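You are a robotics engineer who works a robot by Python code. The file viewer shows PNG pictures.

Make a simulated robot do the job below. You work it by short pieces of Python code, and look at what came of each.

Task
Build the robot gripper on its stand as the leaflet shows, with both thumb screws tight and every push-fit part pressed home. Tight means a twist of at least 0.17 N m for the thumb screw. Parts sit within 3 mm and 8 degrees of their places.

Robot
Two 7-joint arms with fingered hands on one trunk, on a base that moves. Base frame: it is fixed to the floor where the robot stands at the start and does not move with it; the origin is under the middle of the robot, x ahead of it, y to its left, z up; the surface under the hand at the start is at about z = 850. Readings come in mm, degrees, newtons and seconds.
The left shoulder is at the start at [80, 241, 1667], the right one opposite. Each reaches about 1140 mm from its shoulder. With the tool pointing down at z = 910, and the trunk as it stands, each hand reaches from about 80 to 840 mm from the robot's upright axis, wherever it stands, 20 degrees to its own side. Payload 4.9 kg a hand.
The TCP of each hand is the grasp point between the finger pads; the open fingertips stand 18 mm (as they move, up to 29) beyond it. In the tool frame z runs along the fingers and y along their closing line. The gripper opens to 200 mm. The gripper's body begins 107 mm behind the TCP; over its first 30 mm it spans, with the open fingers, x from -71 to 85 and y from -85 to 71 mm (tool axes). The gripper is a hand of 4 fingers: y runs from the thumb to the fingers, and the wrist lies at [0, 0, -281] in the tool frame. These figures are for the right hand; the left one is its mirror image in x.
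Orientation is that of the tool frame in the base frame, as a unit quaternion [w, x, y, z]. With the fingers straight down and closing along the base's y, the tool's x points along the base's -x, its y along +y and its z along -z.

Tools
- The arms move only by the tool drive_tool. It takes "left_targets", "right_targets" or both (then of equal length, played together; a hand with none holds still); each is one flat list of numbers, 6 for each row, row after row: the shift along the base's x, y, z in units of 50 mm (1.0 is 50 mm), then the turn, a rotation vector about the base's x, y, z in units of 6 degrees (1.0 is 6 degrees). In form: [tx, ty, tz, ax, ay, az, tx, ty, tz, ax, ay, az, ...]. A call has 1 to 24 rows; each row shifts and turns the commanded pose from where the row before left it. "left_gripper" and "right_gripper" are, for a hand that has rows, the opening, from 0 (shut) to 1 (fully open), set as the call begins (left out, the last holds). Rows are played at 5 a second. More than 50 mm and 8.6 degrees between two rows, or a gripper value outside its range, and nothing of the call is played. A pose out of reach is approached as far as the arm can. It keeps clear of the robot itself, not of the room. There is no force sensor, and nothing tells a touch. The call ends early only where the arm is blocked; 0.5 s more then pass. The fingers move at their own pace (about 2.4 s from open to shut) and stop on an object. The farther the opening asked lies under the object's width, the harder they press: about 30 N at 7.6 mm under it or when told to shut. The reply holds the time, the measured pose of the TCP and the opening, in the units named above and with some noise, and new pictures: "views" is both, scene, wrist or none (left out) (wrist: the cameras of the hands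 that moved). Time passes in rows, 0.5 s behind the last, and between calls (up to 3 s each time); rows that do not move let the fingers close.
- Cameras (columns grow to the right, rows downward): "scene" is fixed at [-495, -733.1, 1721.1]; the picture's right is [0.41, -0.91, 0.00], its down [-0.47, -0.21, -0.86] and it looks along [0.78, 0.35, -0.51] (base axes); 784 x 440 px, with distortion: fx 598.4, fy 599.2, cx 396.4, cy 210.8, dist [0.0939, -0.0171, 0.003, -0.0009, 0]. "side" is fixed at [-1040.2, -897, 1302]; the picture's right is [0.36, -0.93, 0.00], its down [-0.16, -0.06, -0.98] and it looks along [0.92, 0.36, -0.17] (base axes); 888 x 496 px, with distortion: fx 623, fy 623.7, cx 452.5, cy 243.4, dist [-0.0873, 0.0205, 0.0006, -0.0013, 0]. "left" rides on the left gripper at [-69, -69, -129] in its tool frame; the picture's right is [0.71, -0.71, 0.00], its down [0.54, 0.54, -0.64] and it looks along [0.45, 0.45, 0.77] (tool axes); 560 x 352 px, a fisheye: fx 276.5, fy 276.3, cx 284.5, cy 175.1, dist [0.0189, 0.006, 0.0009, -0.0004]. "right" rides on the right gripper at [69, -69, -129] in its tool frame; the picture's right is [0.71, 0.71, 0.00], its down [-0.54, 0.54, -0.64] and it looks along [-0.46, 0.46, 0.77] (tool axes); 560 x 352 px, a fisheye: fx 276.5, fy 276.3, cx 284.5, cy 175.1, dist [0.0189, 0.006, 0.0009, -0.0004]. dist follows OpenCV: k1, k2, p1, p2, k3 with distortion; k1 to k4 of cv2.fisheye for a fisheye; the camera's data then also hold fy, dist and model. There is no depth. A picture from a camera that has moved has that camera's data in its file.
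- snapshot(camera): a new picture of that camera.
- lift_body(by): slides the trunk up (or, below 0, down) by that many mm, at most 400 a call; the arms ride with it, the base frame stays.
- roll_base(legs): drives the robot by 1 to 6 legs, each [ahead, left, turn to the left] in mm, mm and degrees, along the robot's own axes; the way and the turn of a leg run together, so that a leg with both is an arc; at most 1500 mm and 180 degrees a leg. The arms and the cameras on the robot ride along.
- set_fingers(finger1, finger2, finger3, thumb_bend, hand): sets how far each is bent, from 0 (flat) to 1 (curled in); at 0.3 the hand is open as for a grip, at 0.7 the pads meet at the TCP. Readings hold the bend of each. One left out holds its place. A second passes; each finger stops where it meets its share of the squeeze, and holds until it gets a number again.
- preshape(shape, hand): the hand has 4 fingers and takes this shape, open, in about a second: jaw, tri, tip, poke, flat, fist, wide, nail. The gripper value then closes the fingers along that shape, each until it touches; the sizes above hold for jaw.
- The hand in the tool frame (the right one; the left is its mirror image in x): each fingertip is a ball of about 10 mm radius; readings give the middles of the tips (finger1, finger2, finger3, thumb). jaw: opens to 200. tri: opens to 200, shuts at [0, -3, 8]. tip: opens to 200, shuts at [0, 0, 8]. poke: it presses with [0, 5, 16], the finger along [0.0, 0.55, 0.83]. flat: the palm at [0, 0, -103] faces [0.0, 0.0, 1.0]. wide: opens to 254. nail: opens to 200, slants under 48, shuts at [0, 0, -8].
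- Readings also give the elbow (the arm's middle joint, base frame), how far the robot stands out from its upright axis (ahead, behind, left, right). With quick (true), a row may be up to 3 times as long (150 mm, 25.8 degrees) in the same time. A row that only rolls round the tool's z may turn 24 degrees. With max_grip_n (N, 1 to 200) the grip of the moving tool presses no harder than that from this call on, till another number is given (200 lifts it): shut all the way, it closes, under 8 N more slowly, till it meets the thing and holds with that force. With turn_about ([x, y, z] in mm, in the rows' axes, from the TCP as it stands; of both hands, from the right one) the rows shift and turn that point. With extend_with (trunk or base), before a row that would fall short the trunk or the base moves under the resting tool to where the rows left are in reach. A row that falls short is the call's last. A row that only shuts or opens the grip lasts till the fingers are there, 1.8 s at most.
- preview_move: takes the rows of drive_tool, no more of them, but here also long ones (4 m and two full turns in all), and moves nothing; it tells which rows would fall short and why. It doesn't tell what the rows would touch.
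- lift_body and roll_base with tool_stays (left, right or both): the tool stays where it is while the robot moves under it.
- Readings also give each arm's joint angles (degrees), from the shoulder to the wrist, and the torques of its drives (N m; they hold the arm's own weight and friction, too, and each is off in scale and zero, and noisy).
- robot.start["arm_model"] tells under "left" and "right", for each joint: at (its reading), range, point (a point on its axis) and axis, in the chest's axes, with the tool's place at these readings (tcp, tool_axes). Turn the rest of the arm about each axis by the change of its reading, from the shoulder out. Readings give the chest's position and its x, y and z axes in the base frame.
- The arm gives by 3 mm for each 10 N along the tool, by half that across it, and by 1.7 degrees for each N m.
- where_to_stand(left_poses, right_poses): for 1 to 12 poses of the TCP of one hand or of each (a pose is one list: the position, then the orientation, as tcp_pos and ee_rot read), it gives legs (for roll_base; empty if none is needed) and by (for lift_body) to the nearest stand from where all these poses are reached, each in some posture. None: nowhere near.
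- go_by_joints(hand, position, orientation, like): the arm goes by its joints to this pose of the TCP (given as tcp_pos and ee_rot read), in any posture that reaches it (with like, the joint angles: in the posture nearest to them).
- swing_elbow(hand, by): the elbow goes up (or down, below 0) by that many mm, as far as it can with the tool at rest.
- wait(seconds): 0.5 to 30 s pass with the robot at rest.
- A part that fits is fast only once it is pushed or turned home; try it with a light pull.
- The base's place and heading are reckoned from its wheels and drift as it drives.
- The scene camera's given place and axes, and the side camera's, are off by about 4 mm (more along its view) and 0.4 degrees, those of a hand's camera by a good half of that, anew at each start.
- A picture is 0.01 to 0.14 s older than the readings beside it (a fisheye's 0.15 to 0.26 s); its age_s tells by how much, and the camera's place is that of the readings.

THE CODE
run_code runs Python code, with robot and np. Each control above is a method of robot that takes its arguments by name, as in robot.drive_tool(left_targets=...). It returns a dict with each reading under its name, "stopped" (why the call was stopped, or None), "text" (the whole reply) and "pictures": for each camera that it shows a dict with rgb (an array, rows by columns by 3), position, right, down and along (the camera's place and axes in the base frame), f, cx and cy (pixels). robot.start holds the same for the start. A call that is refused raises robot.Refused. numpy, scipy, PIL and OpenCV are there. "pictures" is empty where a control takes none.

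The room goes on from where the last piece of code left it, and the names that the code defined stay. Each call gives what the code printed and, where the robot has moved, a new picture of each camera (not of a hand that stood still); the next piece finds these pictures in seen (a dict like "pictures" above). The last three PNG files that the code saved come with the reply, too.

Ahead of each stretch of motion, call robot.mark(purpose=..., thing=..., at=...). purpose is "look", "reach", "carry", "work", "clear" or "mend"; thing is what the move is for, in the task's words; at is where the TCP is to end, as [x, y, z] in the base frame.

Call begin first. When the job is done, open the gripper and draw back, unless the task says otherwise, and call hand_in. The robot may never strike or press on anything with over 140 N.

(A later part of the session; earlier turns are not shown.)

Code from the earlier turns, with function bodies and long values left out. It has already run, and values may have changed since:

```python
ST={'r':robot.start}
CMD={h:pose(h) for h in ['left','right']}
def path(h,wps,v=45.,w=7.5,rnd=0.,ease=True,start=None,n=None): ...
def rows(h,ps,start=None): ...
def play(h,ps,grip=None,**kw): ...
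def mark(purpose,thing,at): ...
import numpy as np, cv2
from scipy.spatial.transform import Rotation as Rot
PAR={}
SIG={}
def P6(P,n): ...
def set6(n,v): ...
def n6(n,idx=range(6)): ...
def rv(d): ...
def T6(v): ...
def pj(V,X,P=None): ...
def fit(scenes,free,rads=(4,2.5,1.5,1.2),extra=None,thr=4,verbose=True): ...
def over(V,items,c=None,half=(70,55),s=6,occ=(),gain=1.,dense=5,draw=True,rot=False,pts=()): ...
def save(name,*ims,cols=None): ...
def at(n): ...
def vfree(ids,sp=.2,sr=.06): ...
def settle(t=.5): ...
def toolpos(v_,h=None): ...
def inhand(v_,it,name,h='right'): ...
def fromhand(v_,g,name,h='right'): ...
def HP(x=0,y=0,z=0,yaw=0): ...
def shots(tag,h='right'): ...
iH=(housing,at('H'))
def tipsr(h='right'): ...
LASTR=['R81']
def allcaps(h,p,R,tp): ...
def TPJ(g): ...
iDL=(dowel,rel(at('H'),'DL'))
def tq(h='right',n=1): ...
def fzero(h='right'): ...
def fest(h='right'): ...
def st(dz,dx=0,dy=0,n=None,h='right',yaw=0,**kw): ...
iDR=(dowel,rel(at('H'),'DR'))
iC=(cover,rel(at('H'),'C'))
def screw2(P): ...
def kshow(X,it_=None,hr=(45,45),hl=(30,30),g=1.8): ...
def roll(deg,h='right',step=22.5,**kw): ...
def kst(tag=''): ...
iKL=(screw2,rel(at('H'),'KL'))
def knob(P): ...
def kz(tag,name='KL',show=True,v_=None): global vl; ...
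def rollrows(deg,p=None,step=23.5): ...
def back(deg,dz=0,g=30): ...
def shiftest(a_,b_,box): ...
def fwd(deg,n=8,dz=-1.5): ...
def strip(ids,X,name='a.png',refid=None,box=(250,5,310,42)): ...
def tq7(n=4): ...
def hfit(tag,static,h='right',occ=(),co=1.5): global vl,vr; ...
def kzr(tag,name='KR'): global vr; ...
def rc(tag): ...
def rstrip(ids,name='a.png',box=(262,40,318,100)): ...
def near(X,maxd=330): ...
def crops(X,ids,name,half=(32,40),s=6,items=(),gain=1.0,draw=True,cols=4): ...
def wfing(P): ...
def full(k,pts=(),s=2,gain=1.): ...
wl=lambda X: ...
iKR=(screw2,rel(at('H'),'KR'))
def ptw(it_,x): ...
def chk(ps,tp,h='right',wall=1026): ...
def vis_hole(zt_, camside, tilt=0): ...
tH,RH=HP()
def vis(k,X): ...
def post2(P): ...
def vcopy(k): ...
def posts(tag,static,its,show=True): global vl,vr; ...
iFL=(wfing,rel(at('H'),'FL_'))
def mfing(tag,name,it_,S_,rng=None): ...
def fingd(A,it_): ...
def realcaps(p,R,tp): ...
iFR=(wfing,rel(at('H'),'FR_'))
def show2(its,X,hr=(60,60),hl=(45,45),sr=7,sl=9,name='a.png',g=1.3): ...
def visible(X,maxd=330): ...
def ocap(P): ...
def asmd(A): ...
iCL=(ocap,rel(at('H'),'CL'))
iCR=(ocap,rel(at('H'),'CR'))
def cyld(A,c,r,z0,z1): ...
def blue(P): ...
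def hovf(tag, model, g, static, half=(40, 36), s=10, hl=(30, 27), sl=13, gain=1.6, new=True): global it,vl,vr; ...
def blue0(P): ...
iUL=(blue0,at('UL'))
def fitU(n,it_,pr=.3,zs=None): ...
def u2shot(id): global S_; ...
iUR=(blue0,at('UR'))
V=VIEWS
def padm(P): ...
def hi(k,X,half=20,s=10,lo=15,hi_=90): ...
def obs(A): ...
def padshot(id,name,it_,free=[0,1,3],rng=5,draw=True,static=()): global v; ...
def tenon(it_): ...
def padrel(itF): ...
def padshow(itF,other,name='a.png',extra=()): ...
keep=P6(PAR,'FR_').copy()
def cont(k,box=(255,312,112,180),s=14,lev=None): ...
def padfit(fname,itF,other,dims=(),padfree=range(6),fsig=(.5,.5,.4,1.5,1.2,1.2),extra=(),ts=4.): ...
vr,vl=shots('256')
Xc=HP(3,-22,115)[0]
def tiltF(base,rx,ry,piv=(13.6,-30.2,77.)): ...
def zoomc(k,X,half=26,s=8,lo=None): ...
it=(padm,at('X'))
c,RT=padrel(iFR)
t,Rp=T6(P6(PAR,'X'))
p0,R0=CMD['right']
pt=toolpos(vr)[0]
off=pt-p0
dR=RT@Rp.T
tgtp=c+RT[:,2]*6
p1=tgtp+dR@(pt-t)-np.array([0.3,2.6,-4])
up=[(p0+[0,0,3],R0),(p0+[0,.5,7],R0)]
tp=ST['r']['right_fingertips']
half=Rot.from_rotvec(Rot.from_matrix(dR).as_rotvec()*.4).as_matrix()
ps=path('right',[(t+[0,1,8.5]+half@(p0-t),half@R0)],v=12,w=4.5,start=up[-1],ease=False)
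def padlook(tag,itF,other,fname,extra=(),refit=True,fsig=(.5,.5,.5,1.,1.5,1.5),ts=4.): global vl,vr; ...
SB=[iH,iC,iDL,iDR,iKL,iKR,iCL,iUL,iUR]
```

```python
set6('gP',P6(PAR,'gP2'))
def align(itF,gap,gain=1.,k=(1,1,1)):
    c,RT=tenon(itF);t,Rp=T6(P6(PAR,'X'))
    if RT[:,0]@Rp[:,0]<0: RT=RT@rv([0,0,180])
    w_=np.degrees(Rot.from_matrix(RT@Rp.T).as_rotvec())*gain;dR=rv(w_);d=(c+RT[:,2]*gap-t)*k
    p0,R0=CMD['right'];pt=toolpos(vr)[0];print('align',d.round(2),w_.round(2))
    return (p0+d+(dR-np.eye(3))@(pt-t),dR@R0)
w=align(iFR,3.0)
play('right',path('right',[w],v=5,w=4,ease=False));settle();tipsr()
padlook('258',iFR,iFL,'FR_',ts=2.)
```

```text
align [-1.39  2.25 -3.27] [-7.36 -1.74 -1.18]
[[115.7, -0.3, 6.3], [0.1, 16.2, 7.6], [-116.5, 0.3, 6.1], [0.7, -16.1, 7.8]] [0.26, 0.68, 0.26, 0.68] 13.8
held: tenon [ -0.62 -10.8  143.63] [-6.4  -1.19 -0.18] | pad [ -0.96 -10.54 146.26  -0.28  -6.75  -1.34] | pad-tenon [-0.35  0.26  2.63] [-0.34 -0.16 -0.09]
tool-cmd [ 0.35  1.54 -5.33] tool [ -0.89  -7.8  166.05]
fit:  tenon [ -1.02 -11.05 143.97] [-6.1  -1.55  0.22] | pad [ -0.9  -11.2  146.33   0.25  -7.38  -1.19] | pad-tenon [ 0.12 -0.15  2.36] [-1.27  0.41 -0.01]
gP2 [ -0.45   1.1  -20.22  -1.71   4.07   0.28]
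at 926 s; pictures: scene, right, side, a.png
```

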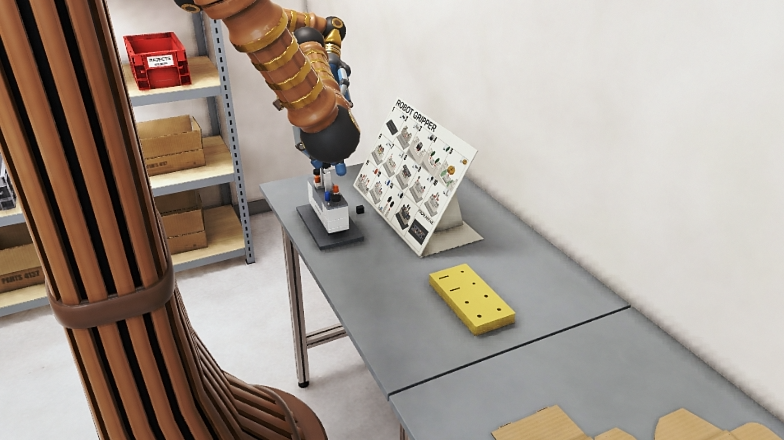

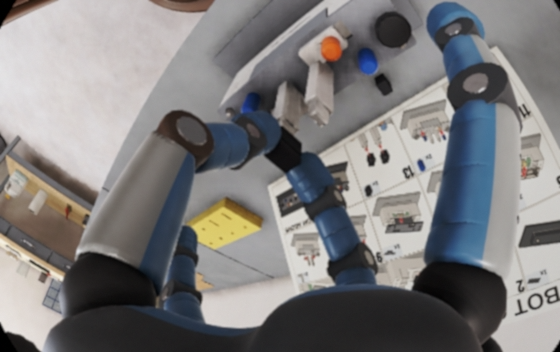

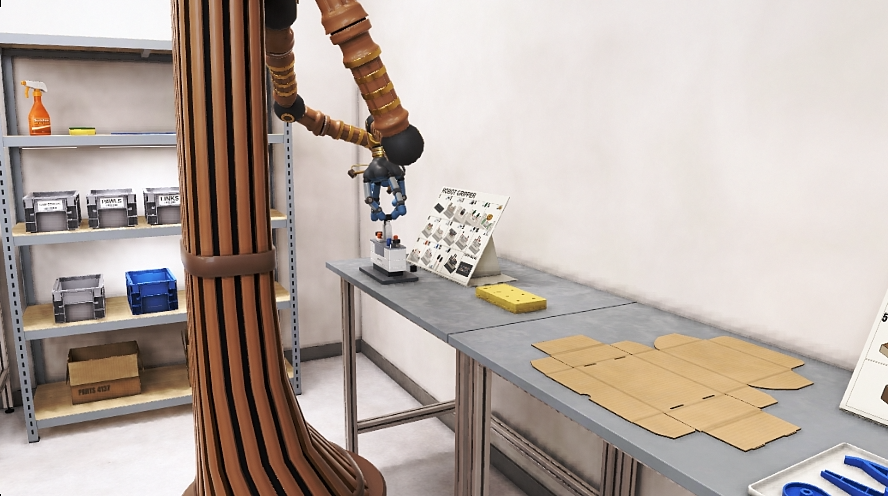

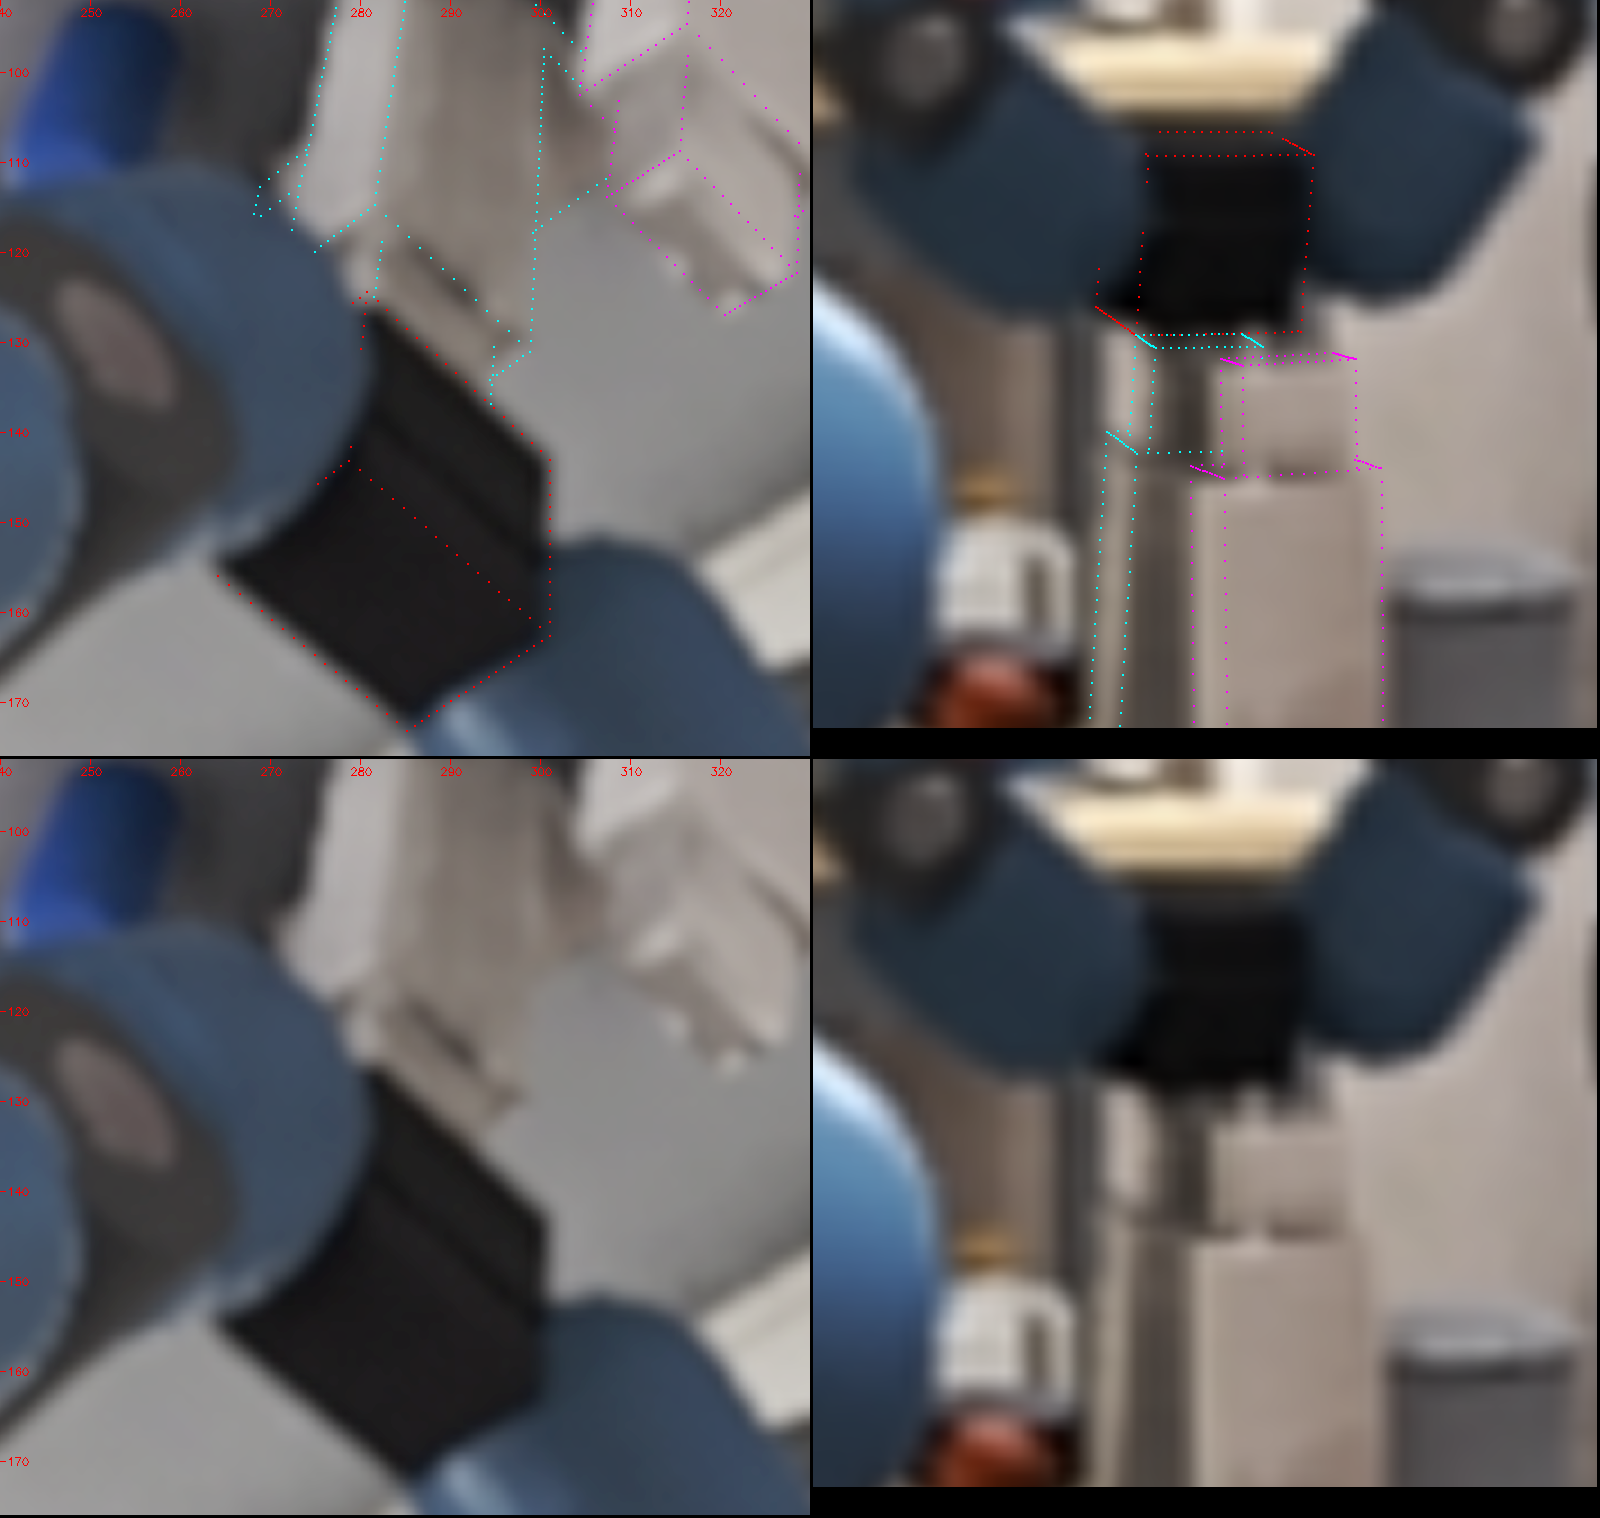

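```python
set6('gP',(P6(PAR,'gP')+P6(PAR,'gP2'))/2)
mark('work','black pad',HP(-1,-9,152)[0])
fzero()
for i in range(3):
    F=st(-2.8,.22,-.25 if i==0 else -.4)
    if F>3.: break
settle();print(fest());tipsr()
padlook('259',iFR,iFL,'FR_',ts=3.)
```

```text
cmdz 1052.6 z 1049.0 yield -3.6 F [-0.4 -0.5  0.3] gap 13.8 xyerr [0.6 1.3]
cmdz 1049.8 z 1047.7 yield -2.1 F [0.7 0.  1. ] gap 14.5 xyerr [-1.1  1.1]
cmdz 1047.0 z 1044.8 yield -2.2 F [ 0.5 -0.3  1. ] gap 14.5 xyerr [0.4 0.5]
[ 0.61 -0.18  0.46]
[[115.7, -0.3, 6.3], [0.0, 17.0, 7.9], [-116.5, 0.3, 6.1], [0.7, -16.1, 7.8]] [0.26, 0.68, 0.26, 0.67] 14.4
held: tenon [ -1.02 -11.05 143.97] [-6.1  -1.55  0.22] | pad [ -0.32 -12.23 138.05  -0.09  -7.06  -1.17] | pad-tenon [ 0.7  -1.18 -5.92] [-0.94  0.38 -0.34]
tool-cmd [ 0.24  0.98 -5.02] tool [ -0.29  -9.4  157.96]
fit:  tenon [ -0.03 -11.77 144.14] [-5.79 -0.68  0.55] | pad [ -0.25 -11.12 139.15  -5.86  -4.07  -1.45] | pad-tenon [-0.23  0.65 -4.98] [ 1.79 -1.35 -6.34]
gP2 [ -0.39   2.43 -19.15  -7.87   7.37  -0.2 ]
at 929 s; pictures: scene, right, side, a.png
```

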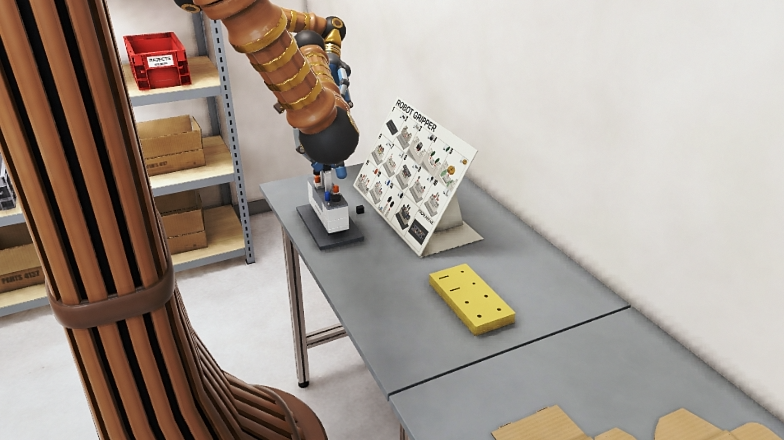

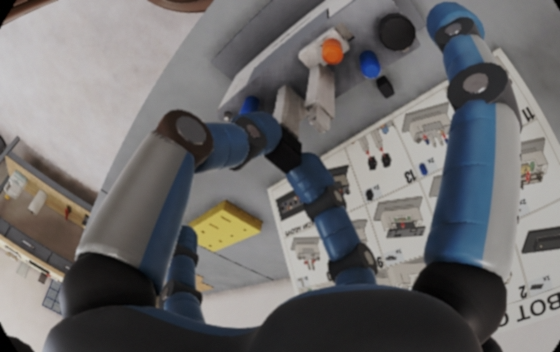

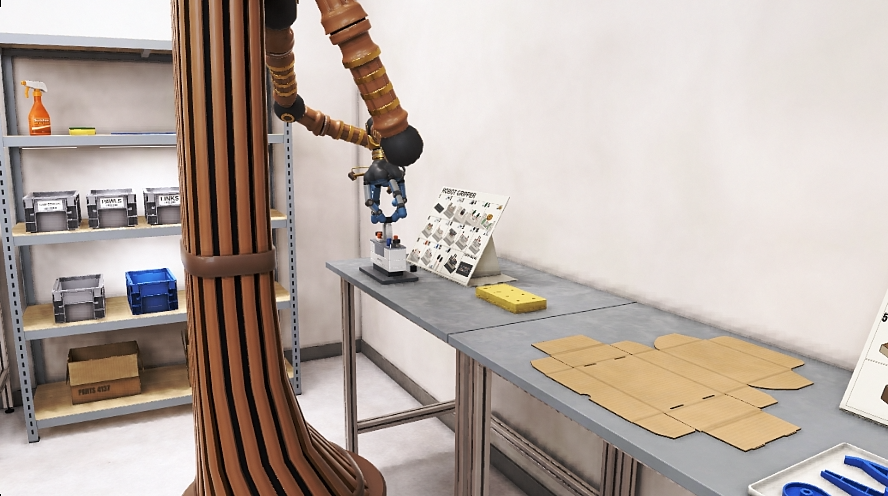

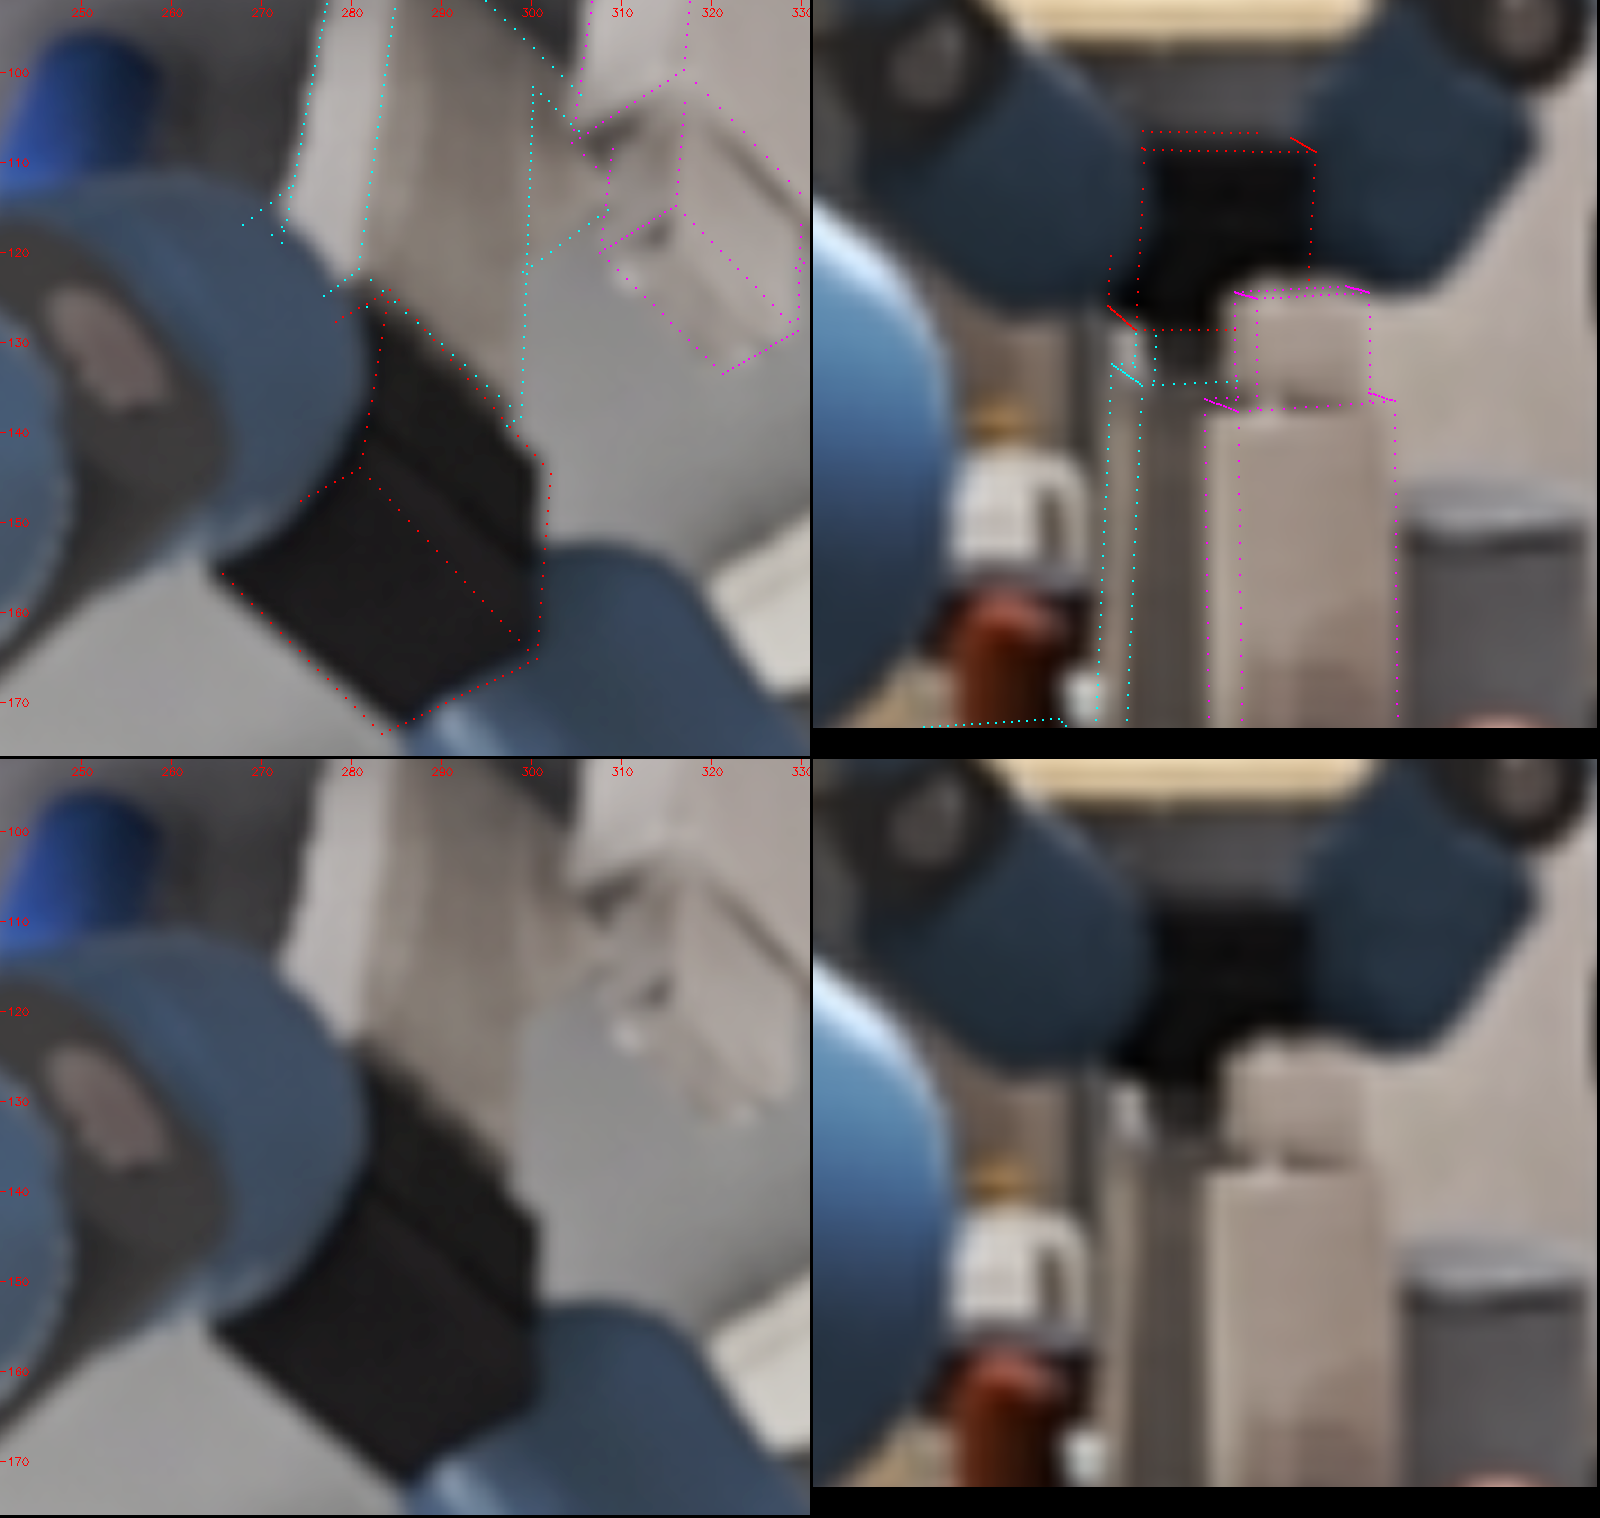

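```python
p0,R0=CMD['right'];pt=toolpos(vr)[0];piv=HP(6,-30,77)[0]
dR=RH@rv([5.0,.5,0])@RH.T;p1=p0+(dR-np.eye(3))@(pt-piv)+[0,0,-2.]
print(p1-p0)
play('right',path('right',[(p1,dR@R0)],n=4,ease=False));settle();print(fest());tipsr()
set6('FR_',keep)
padlook('260',iFR,iFL,'FR_',ts=1.)
save('c.png',*[over(V[k],[iFR,iCR],c=pj(V[k],Xc[None])[0],half=(34,48),s=9,rot=True,draw=d,gain=1.3) for k,d in[('L259',False),('L260',False),('L260',True)]],cols=3)
```

```text
[ 0.49 -7.19 -0.49]
[2.73 0.28 1.46]
[[115.7, -0.3, 6.3], [0.0, 17.0, 7.9], [-116.5, 0.3, 6.1], [0.7, -16.1, 7.8]] [0.26, 0.67, 0.26, 0.67] 14.3
held: tenon [  0.27 -17.12 145.11] [-1.11  0.45  2.24] | pad [  0.05 -16.3  138.28  -0.04  -2.05  -0.89] | pad-tenon [-0.23  0.81 -6.83] [-0.97 -1.35 -2.26]
tool-cmd [ 0.03  2.34 -4.12] tool [  0.17 -15.21 158.37]
fit:  tenon [  1.27 -16.47 145.22] [-1.56  0.76  1.29] | pad [  0.35 -15.97 138.54   1.14  -1.28  -0.83] | pad-tenon [-0.92  0.5  -6.68] [ 0.24 -1.58 -0.13]
gP2 [ -0.17   1.76 -20.07  -0.81   5.21   0.22]
at 931 s; pictures: scene, right, side, a.png, c.png
```

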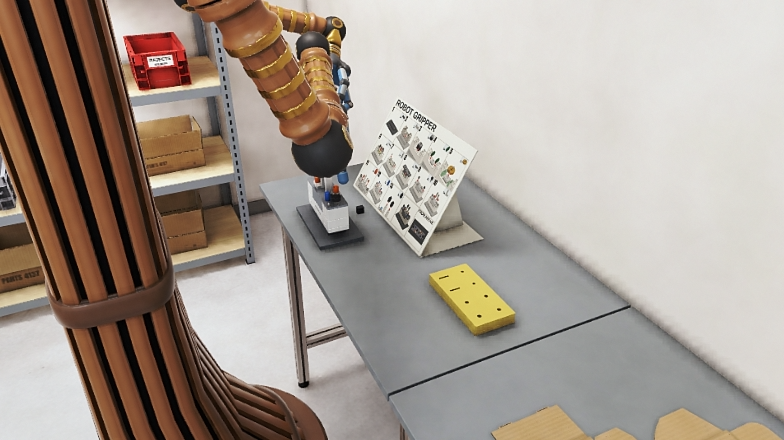

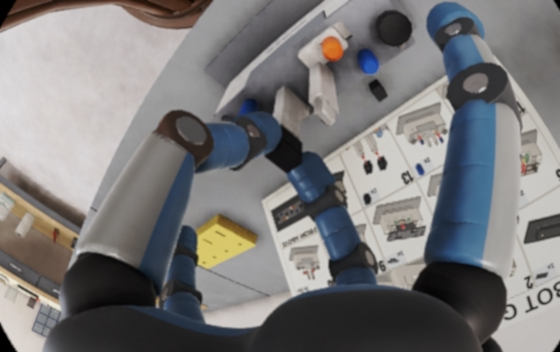

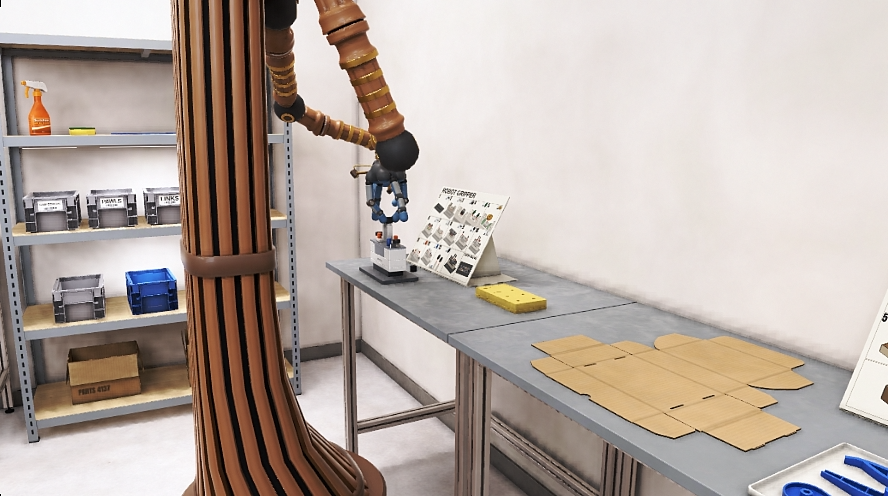

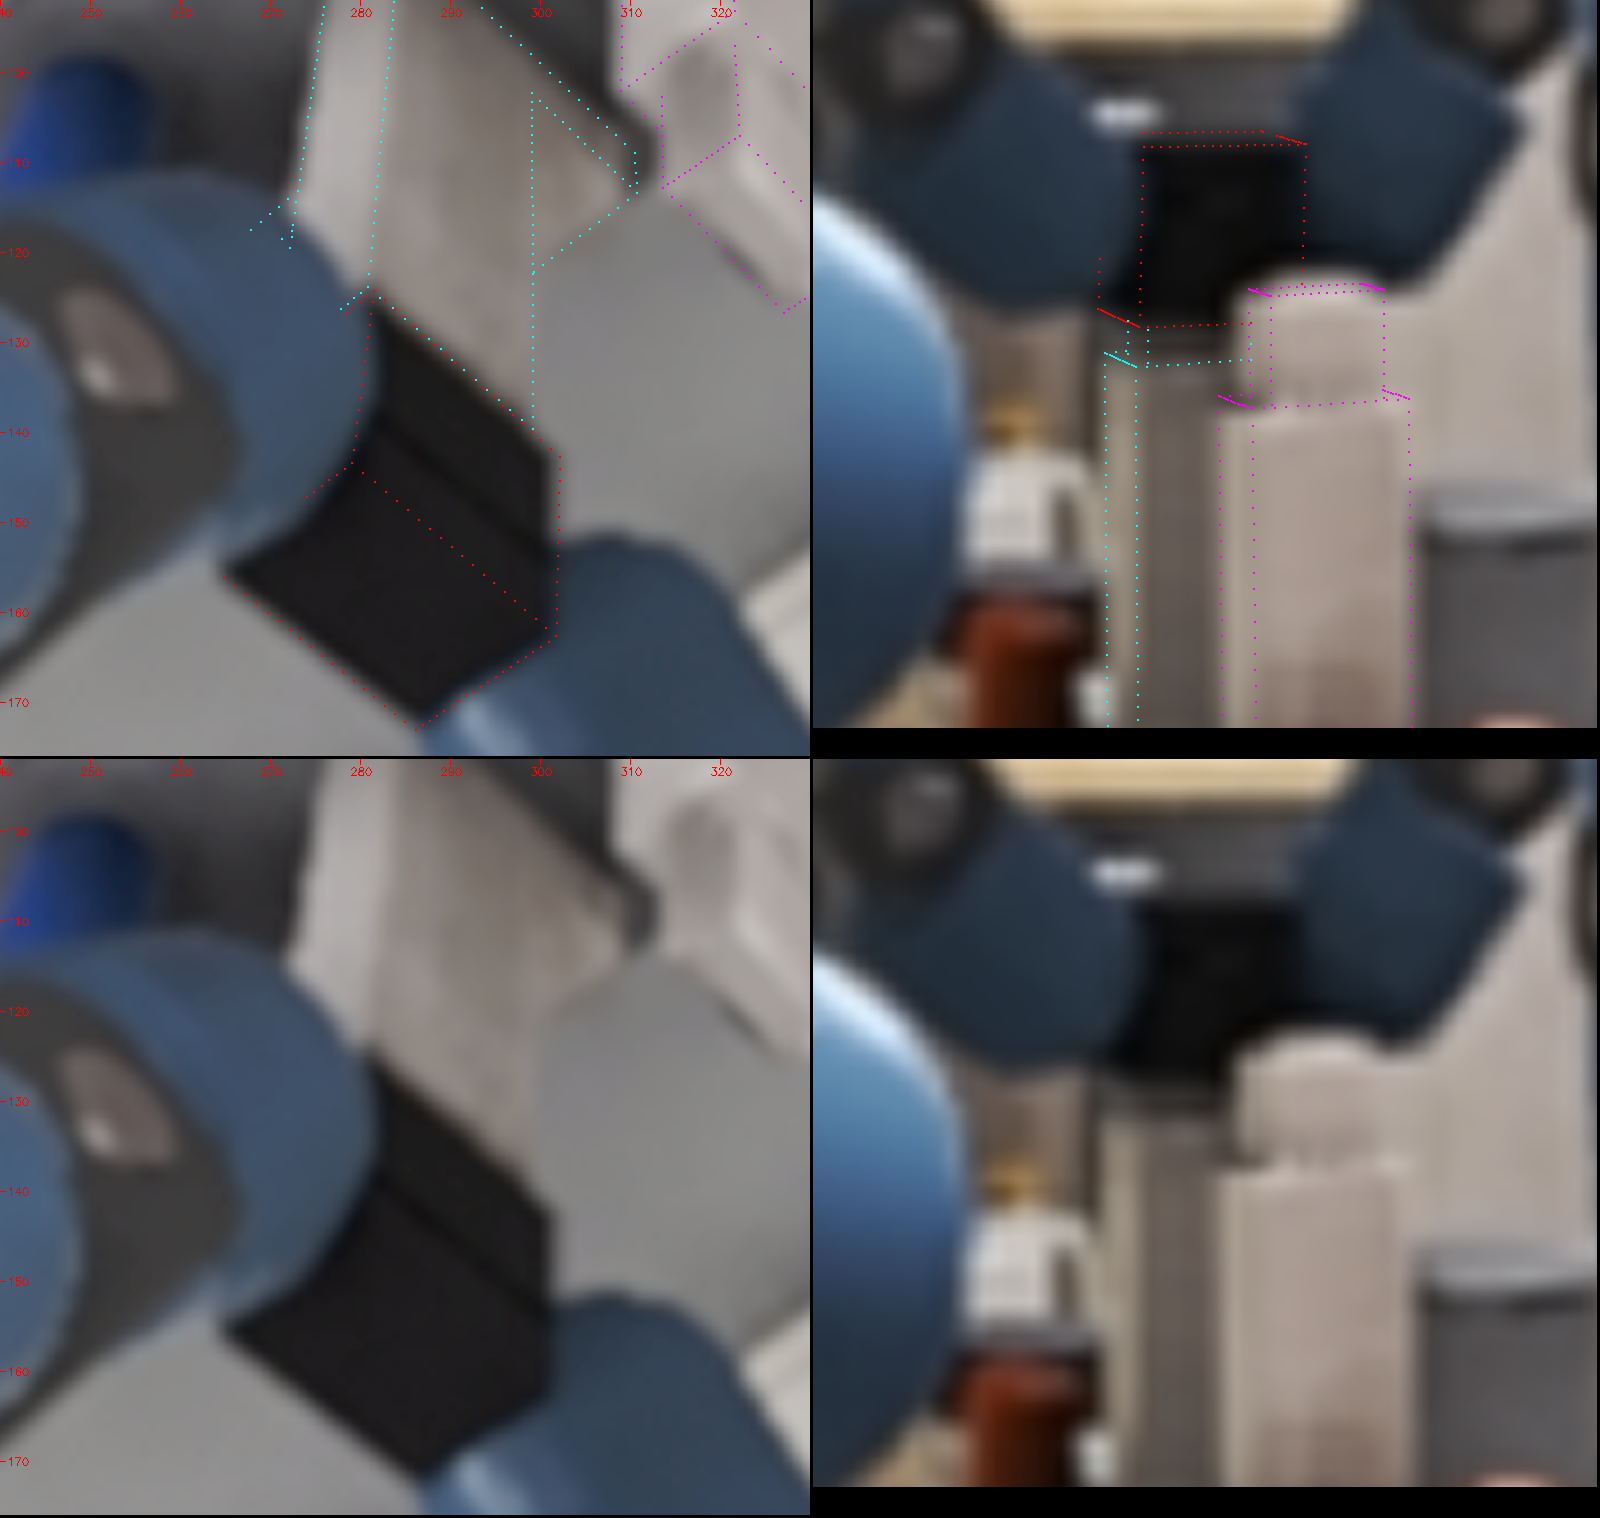

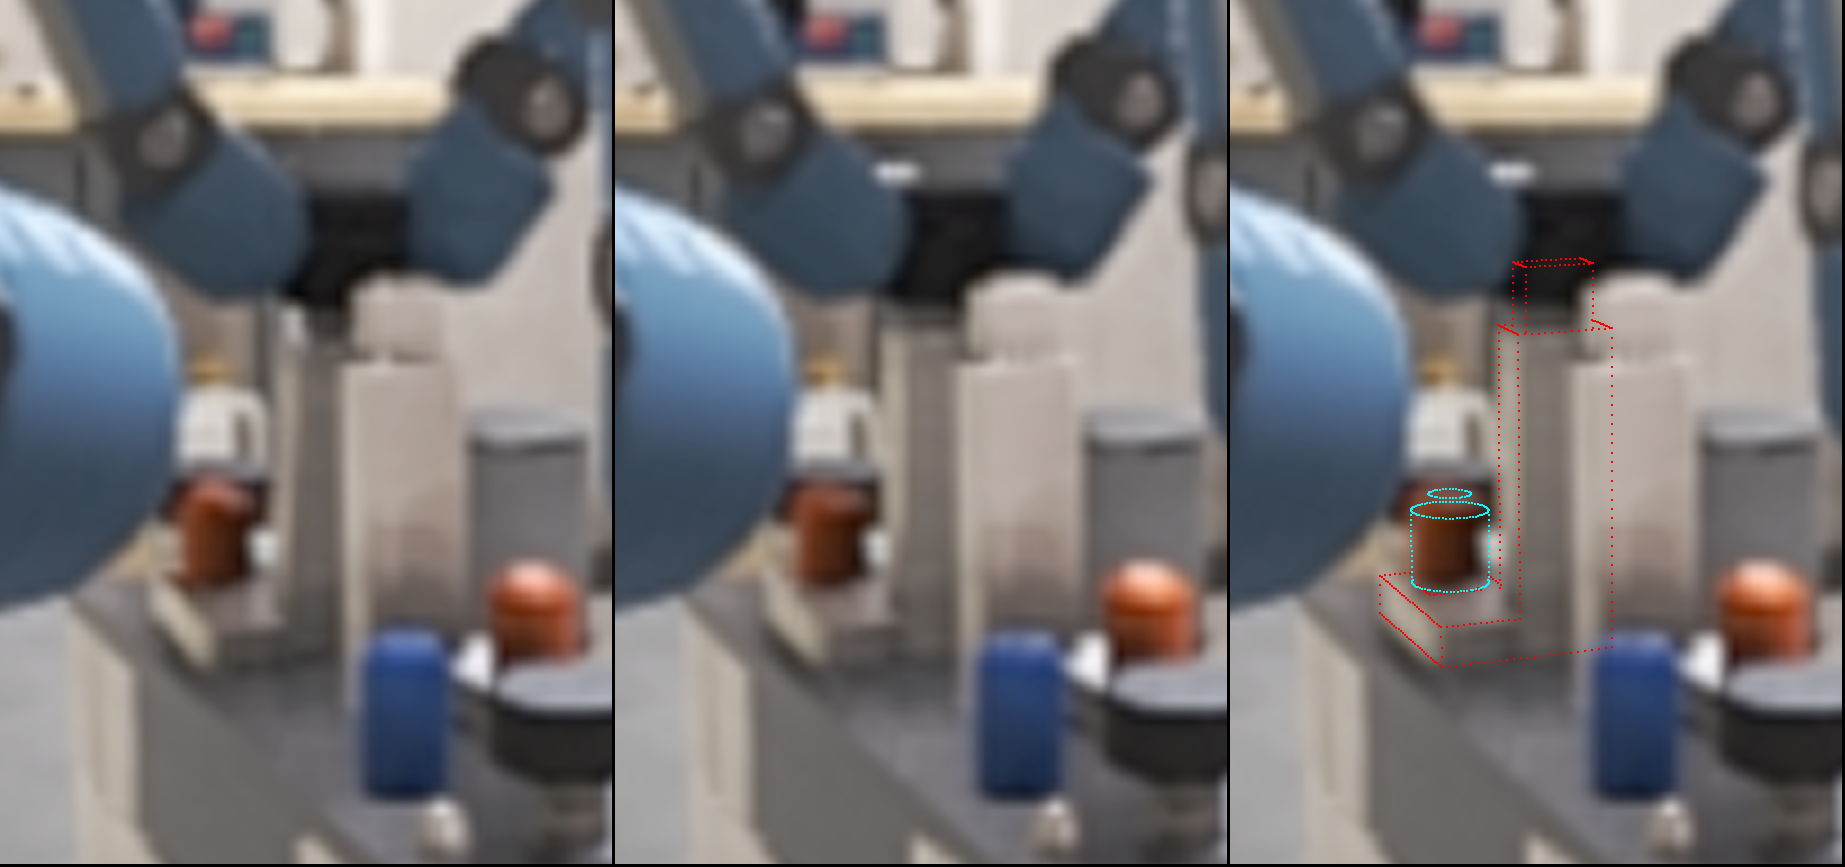

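```python
fzero()
for i in range(3):
    F=st(-3.,.15,-.55)
    if F>7: break
settle();print(fest());tipsr()
padlook('261',iFR,iFL,'FR_',ts=1.)
save('c.png',*[over(V[k],[iFR,iCR],c=pj(V[k],Xc[None])[0],half=(34,48),s=9,rot=True,draw=d,gain=1.3) for k,d in[('L260',False),('L261',False),('L261',True)]],cols=3)
```

```text
cmdz 1043.6 z 1041.2 yield -2.4 F [ 0.3 -0.3 -0.1] gap 14.3 xyerr [-0.7  2.6]
cmdz 1040.6 z 1039.2 yield -1.4 F [-0.3  0.1  2.8] gap 14.3 xyerr [-0.7  2.2]
cmdz 1037.6 z 1038.3 yield 0.7 F [-1.3  0.5  8. ] gap 14.3 xyerr [-2.6  3.3]
[-0.98  1.17  6.66]
[[115.7, -0.3, 6.3], [0.0, 17.0, 7.9], [-116.5, 0.3, 6.1], [0.7, -16.1, 7.8]] [0.26, 0.68, 0.26, 0.67] 14.3
held: tenon [  1.27 -16.47 145.22] [-1.56  0.76  1.29] | pad [ -0.22 -17.12 132.75  -0.01  -2.03  -0.85] | pad-tenon [ -1.5   -0.65 -12.47] [-0.51 -1.61 -1.27]
tool-cmd [-0.7   3.17 -0.66] tool [ -0.09 -16.04 152.83]
fit:  tenon [  1.32 -16.45 145.22] [-1.55  0.56  0.83] | pad [  0.07 -16.59 134.02   2.31  -1.78  -0.7 ] | pad-tenon [ -1.25  -0.14 -11.2 ] [-0.27 -1.19  1.5 ]
gP2 [ -0.17   1.76 -18.9    0.34   4.69   0.33]
at 933 s; pictures: scene, right, side, a.png, c.png
```

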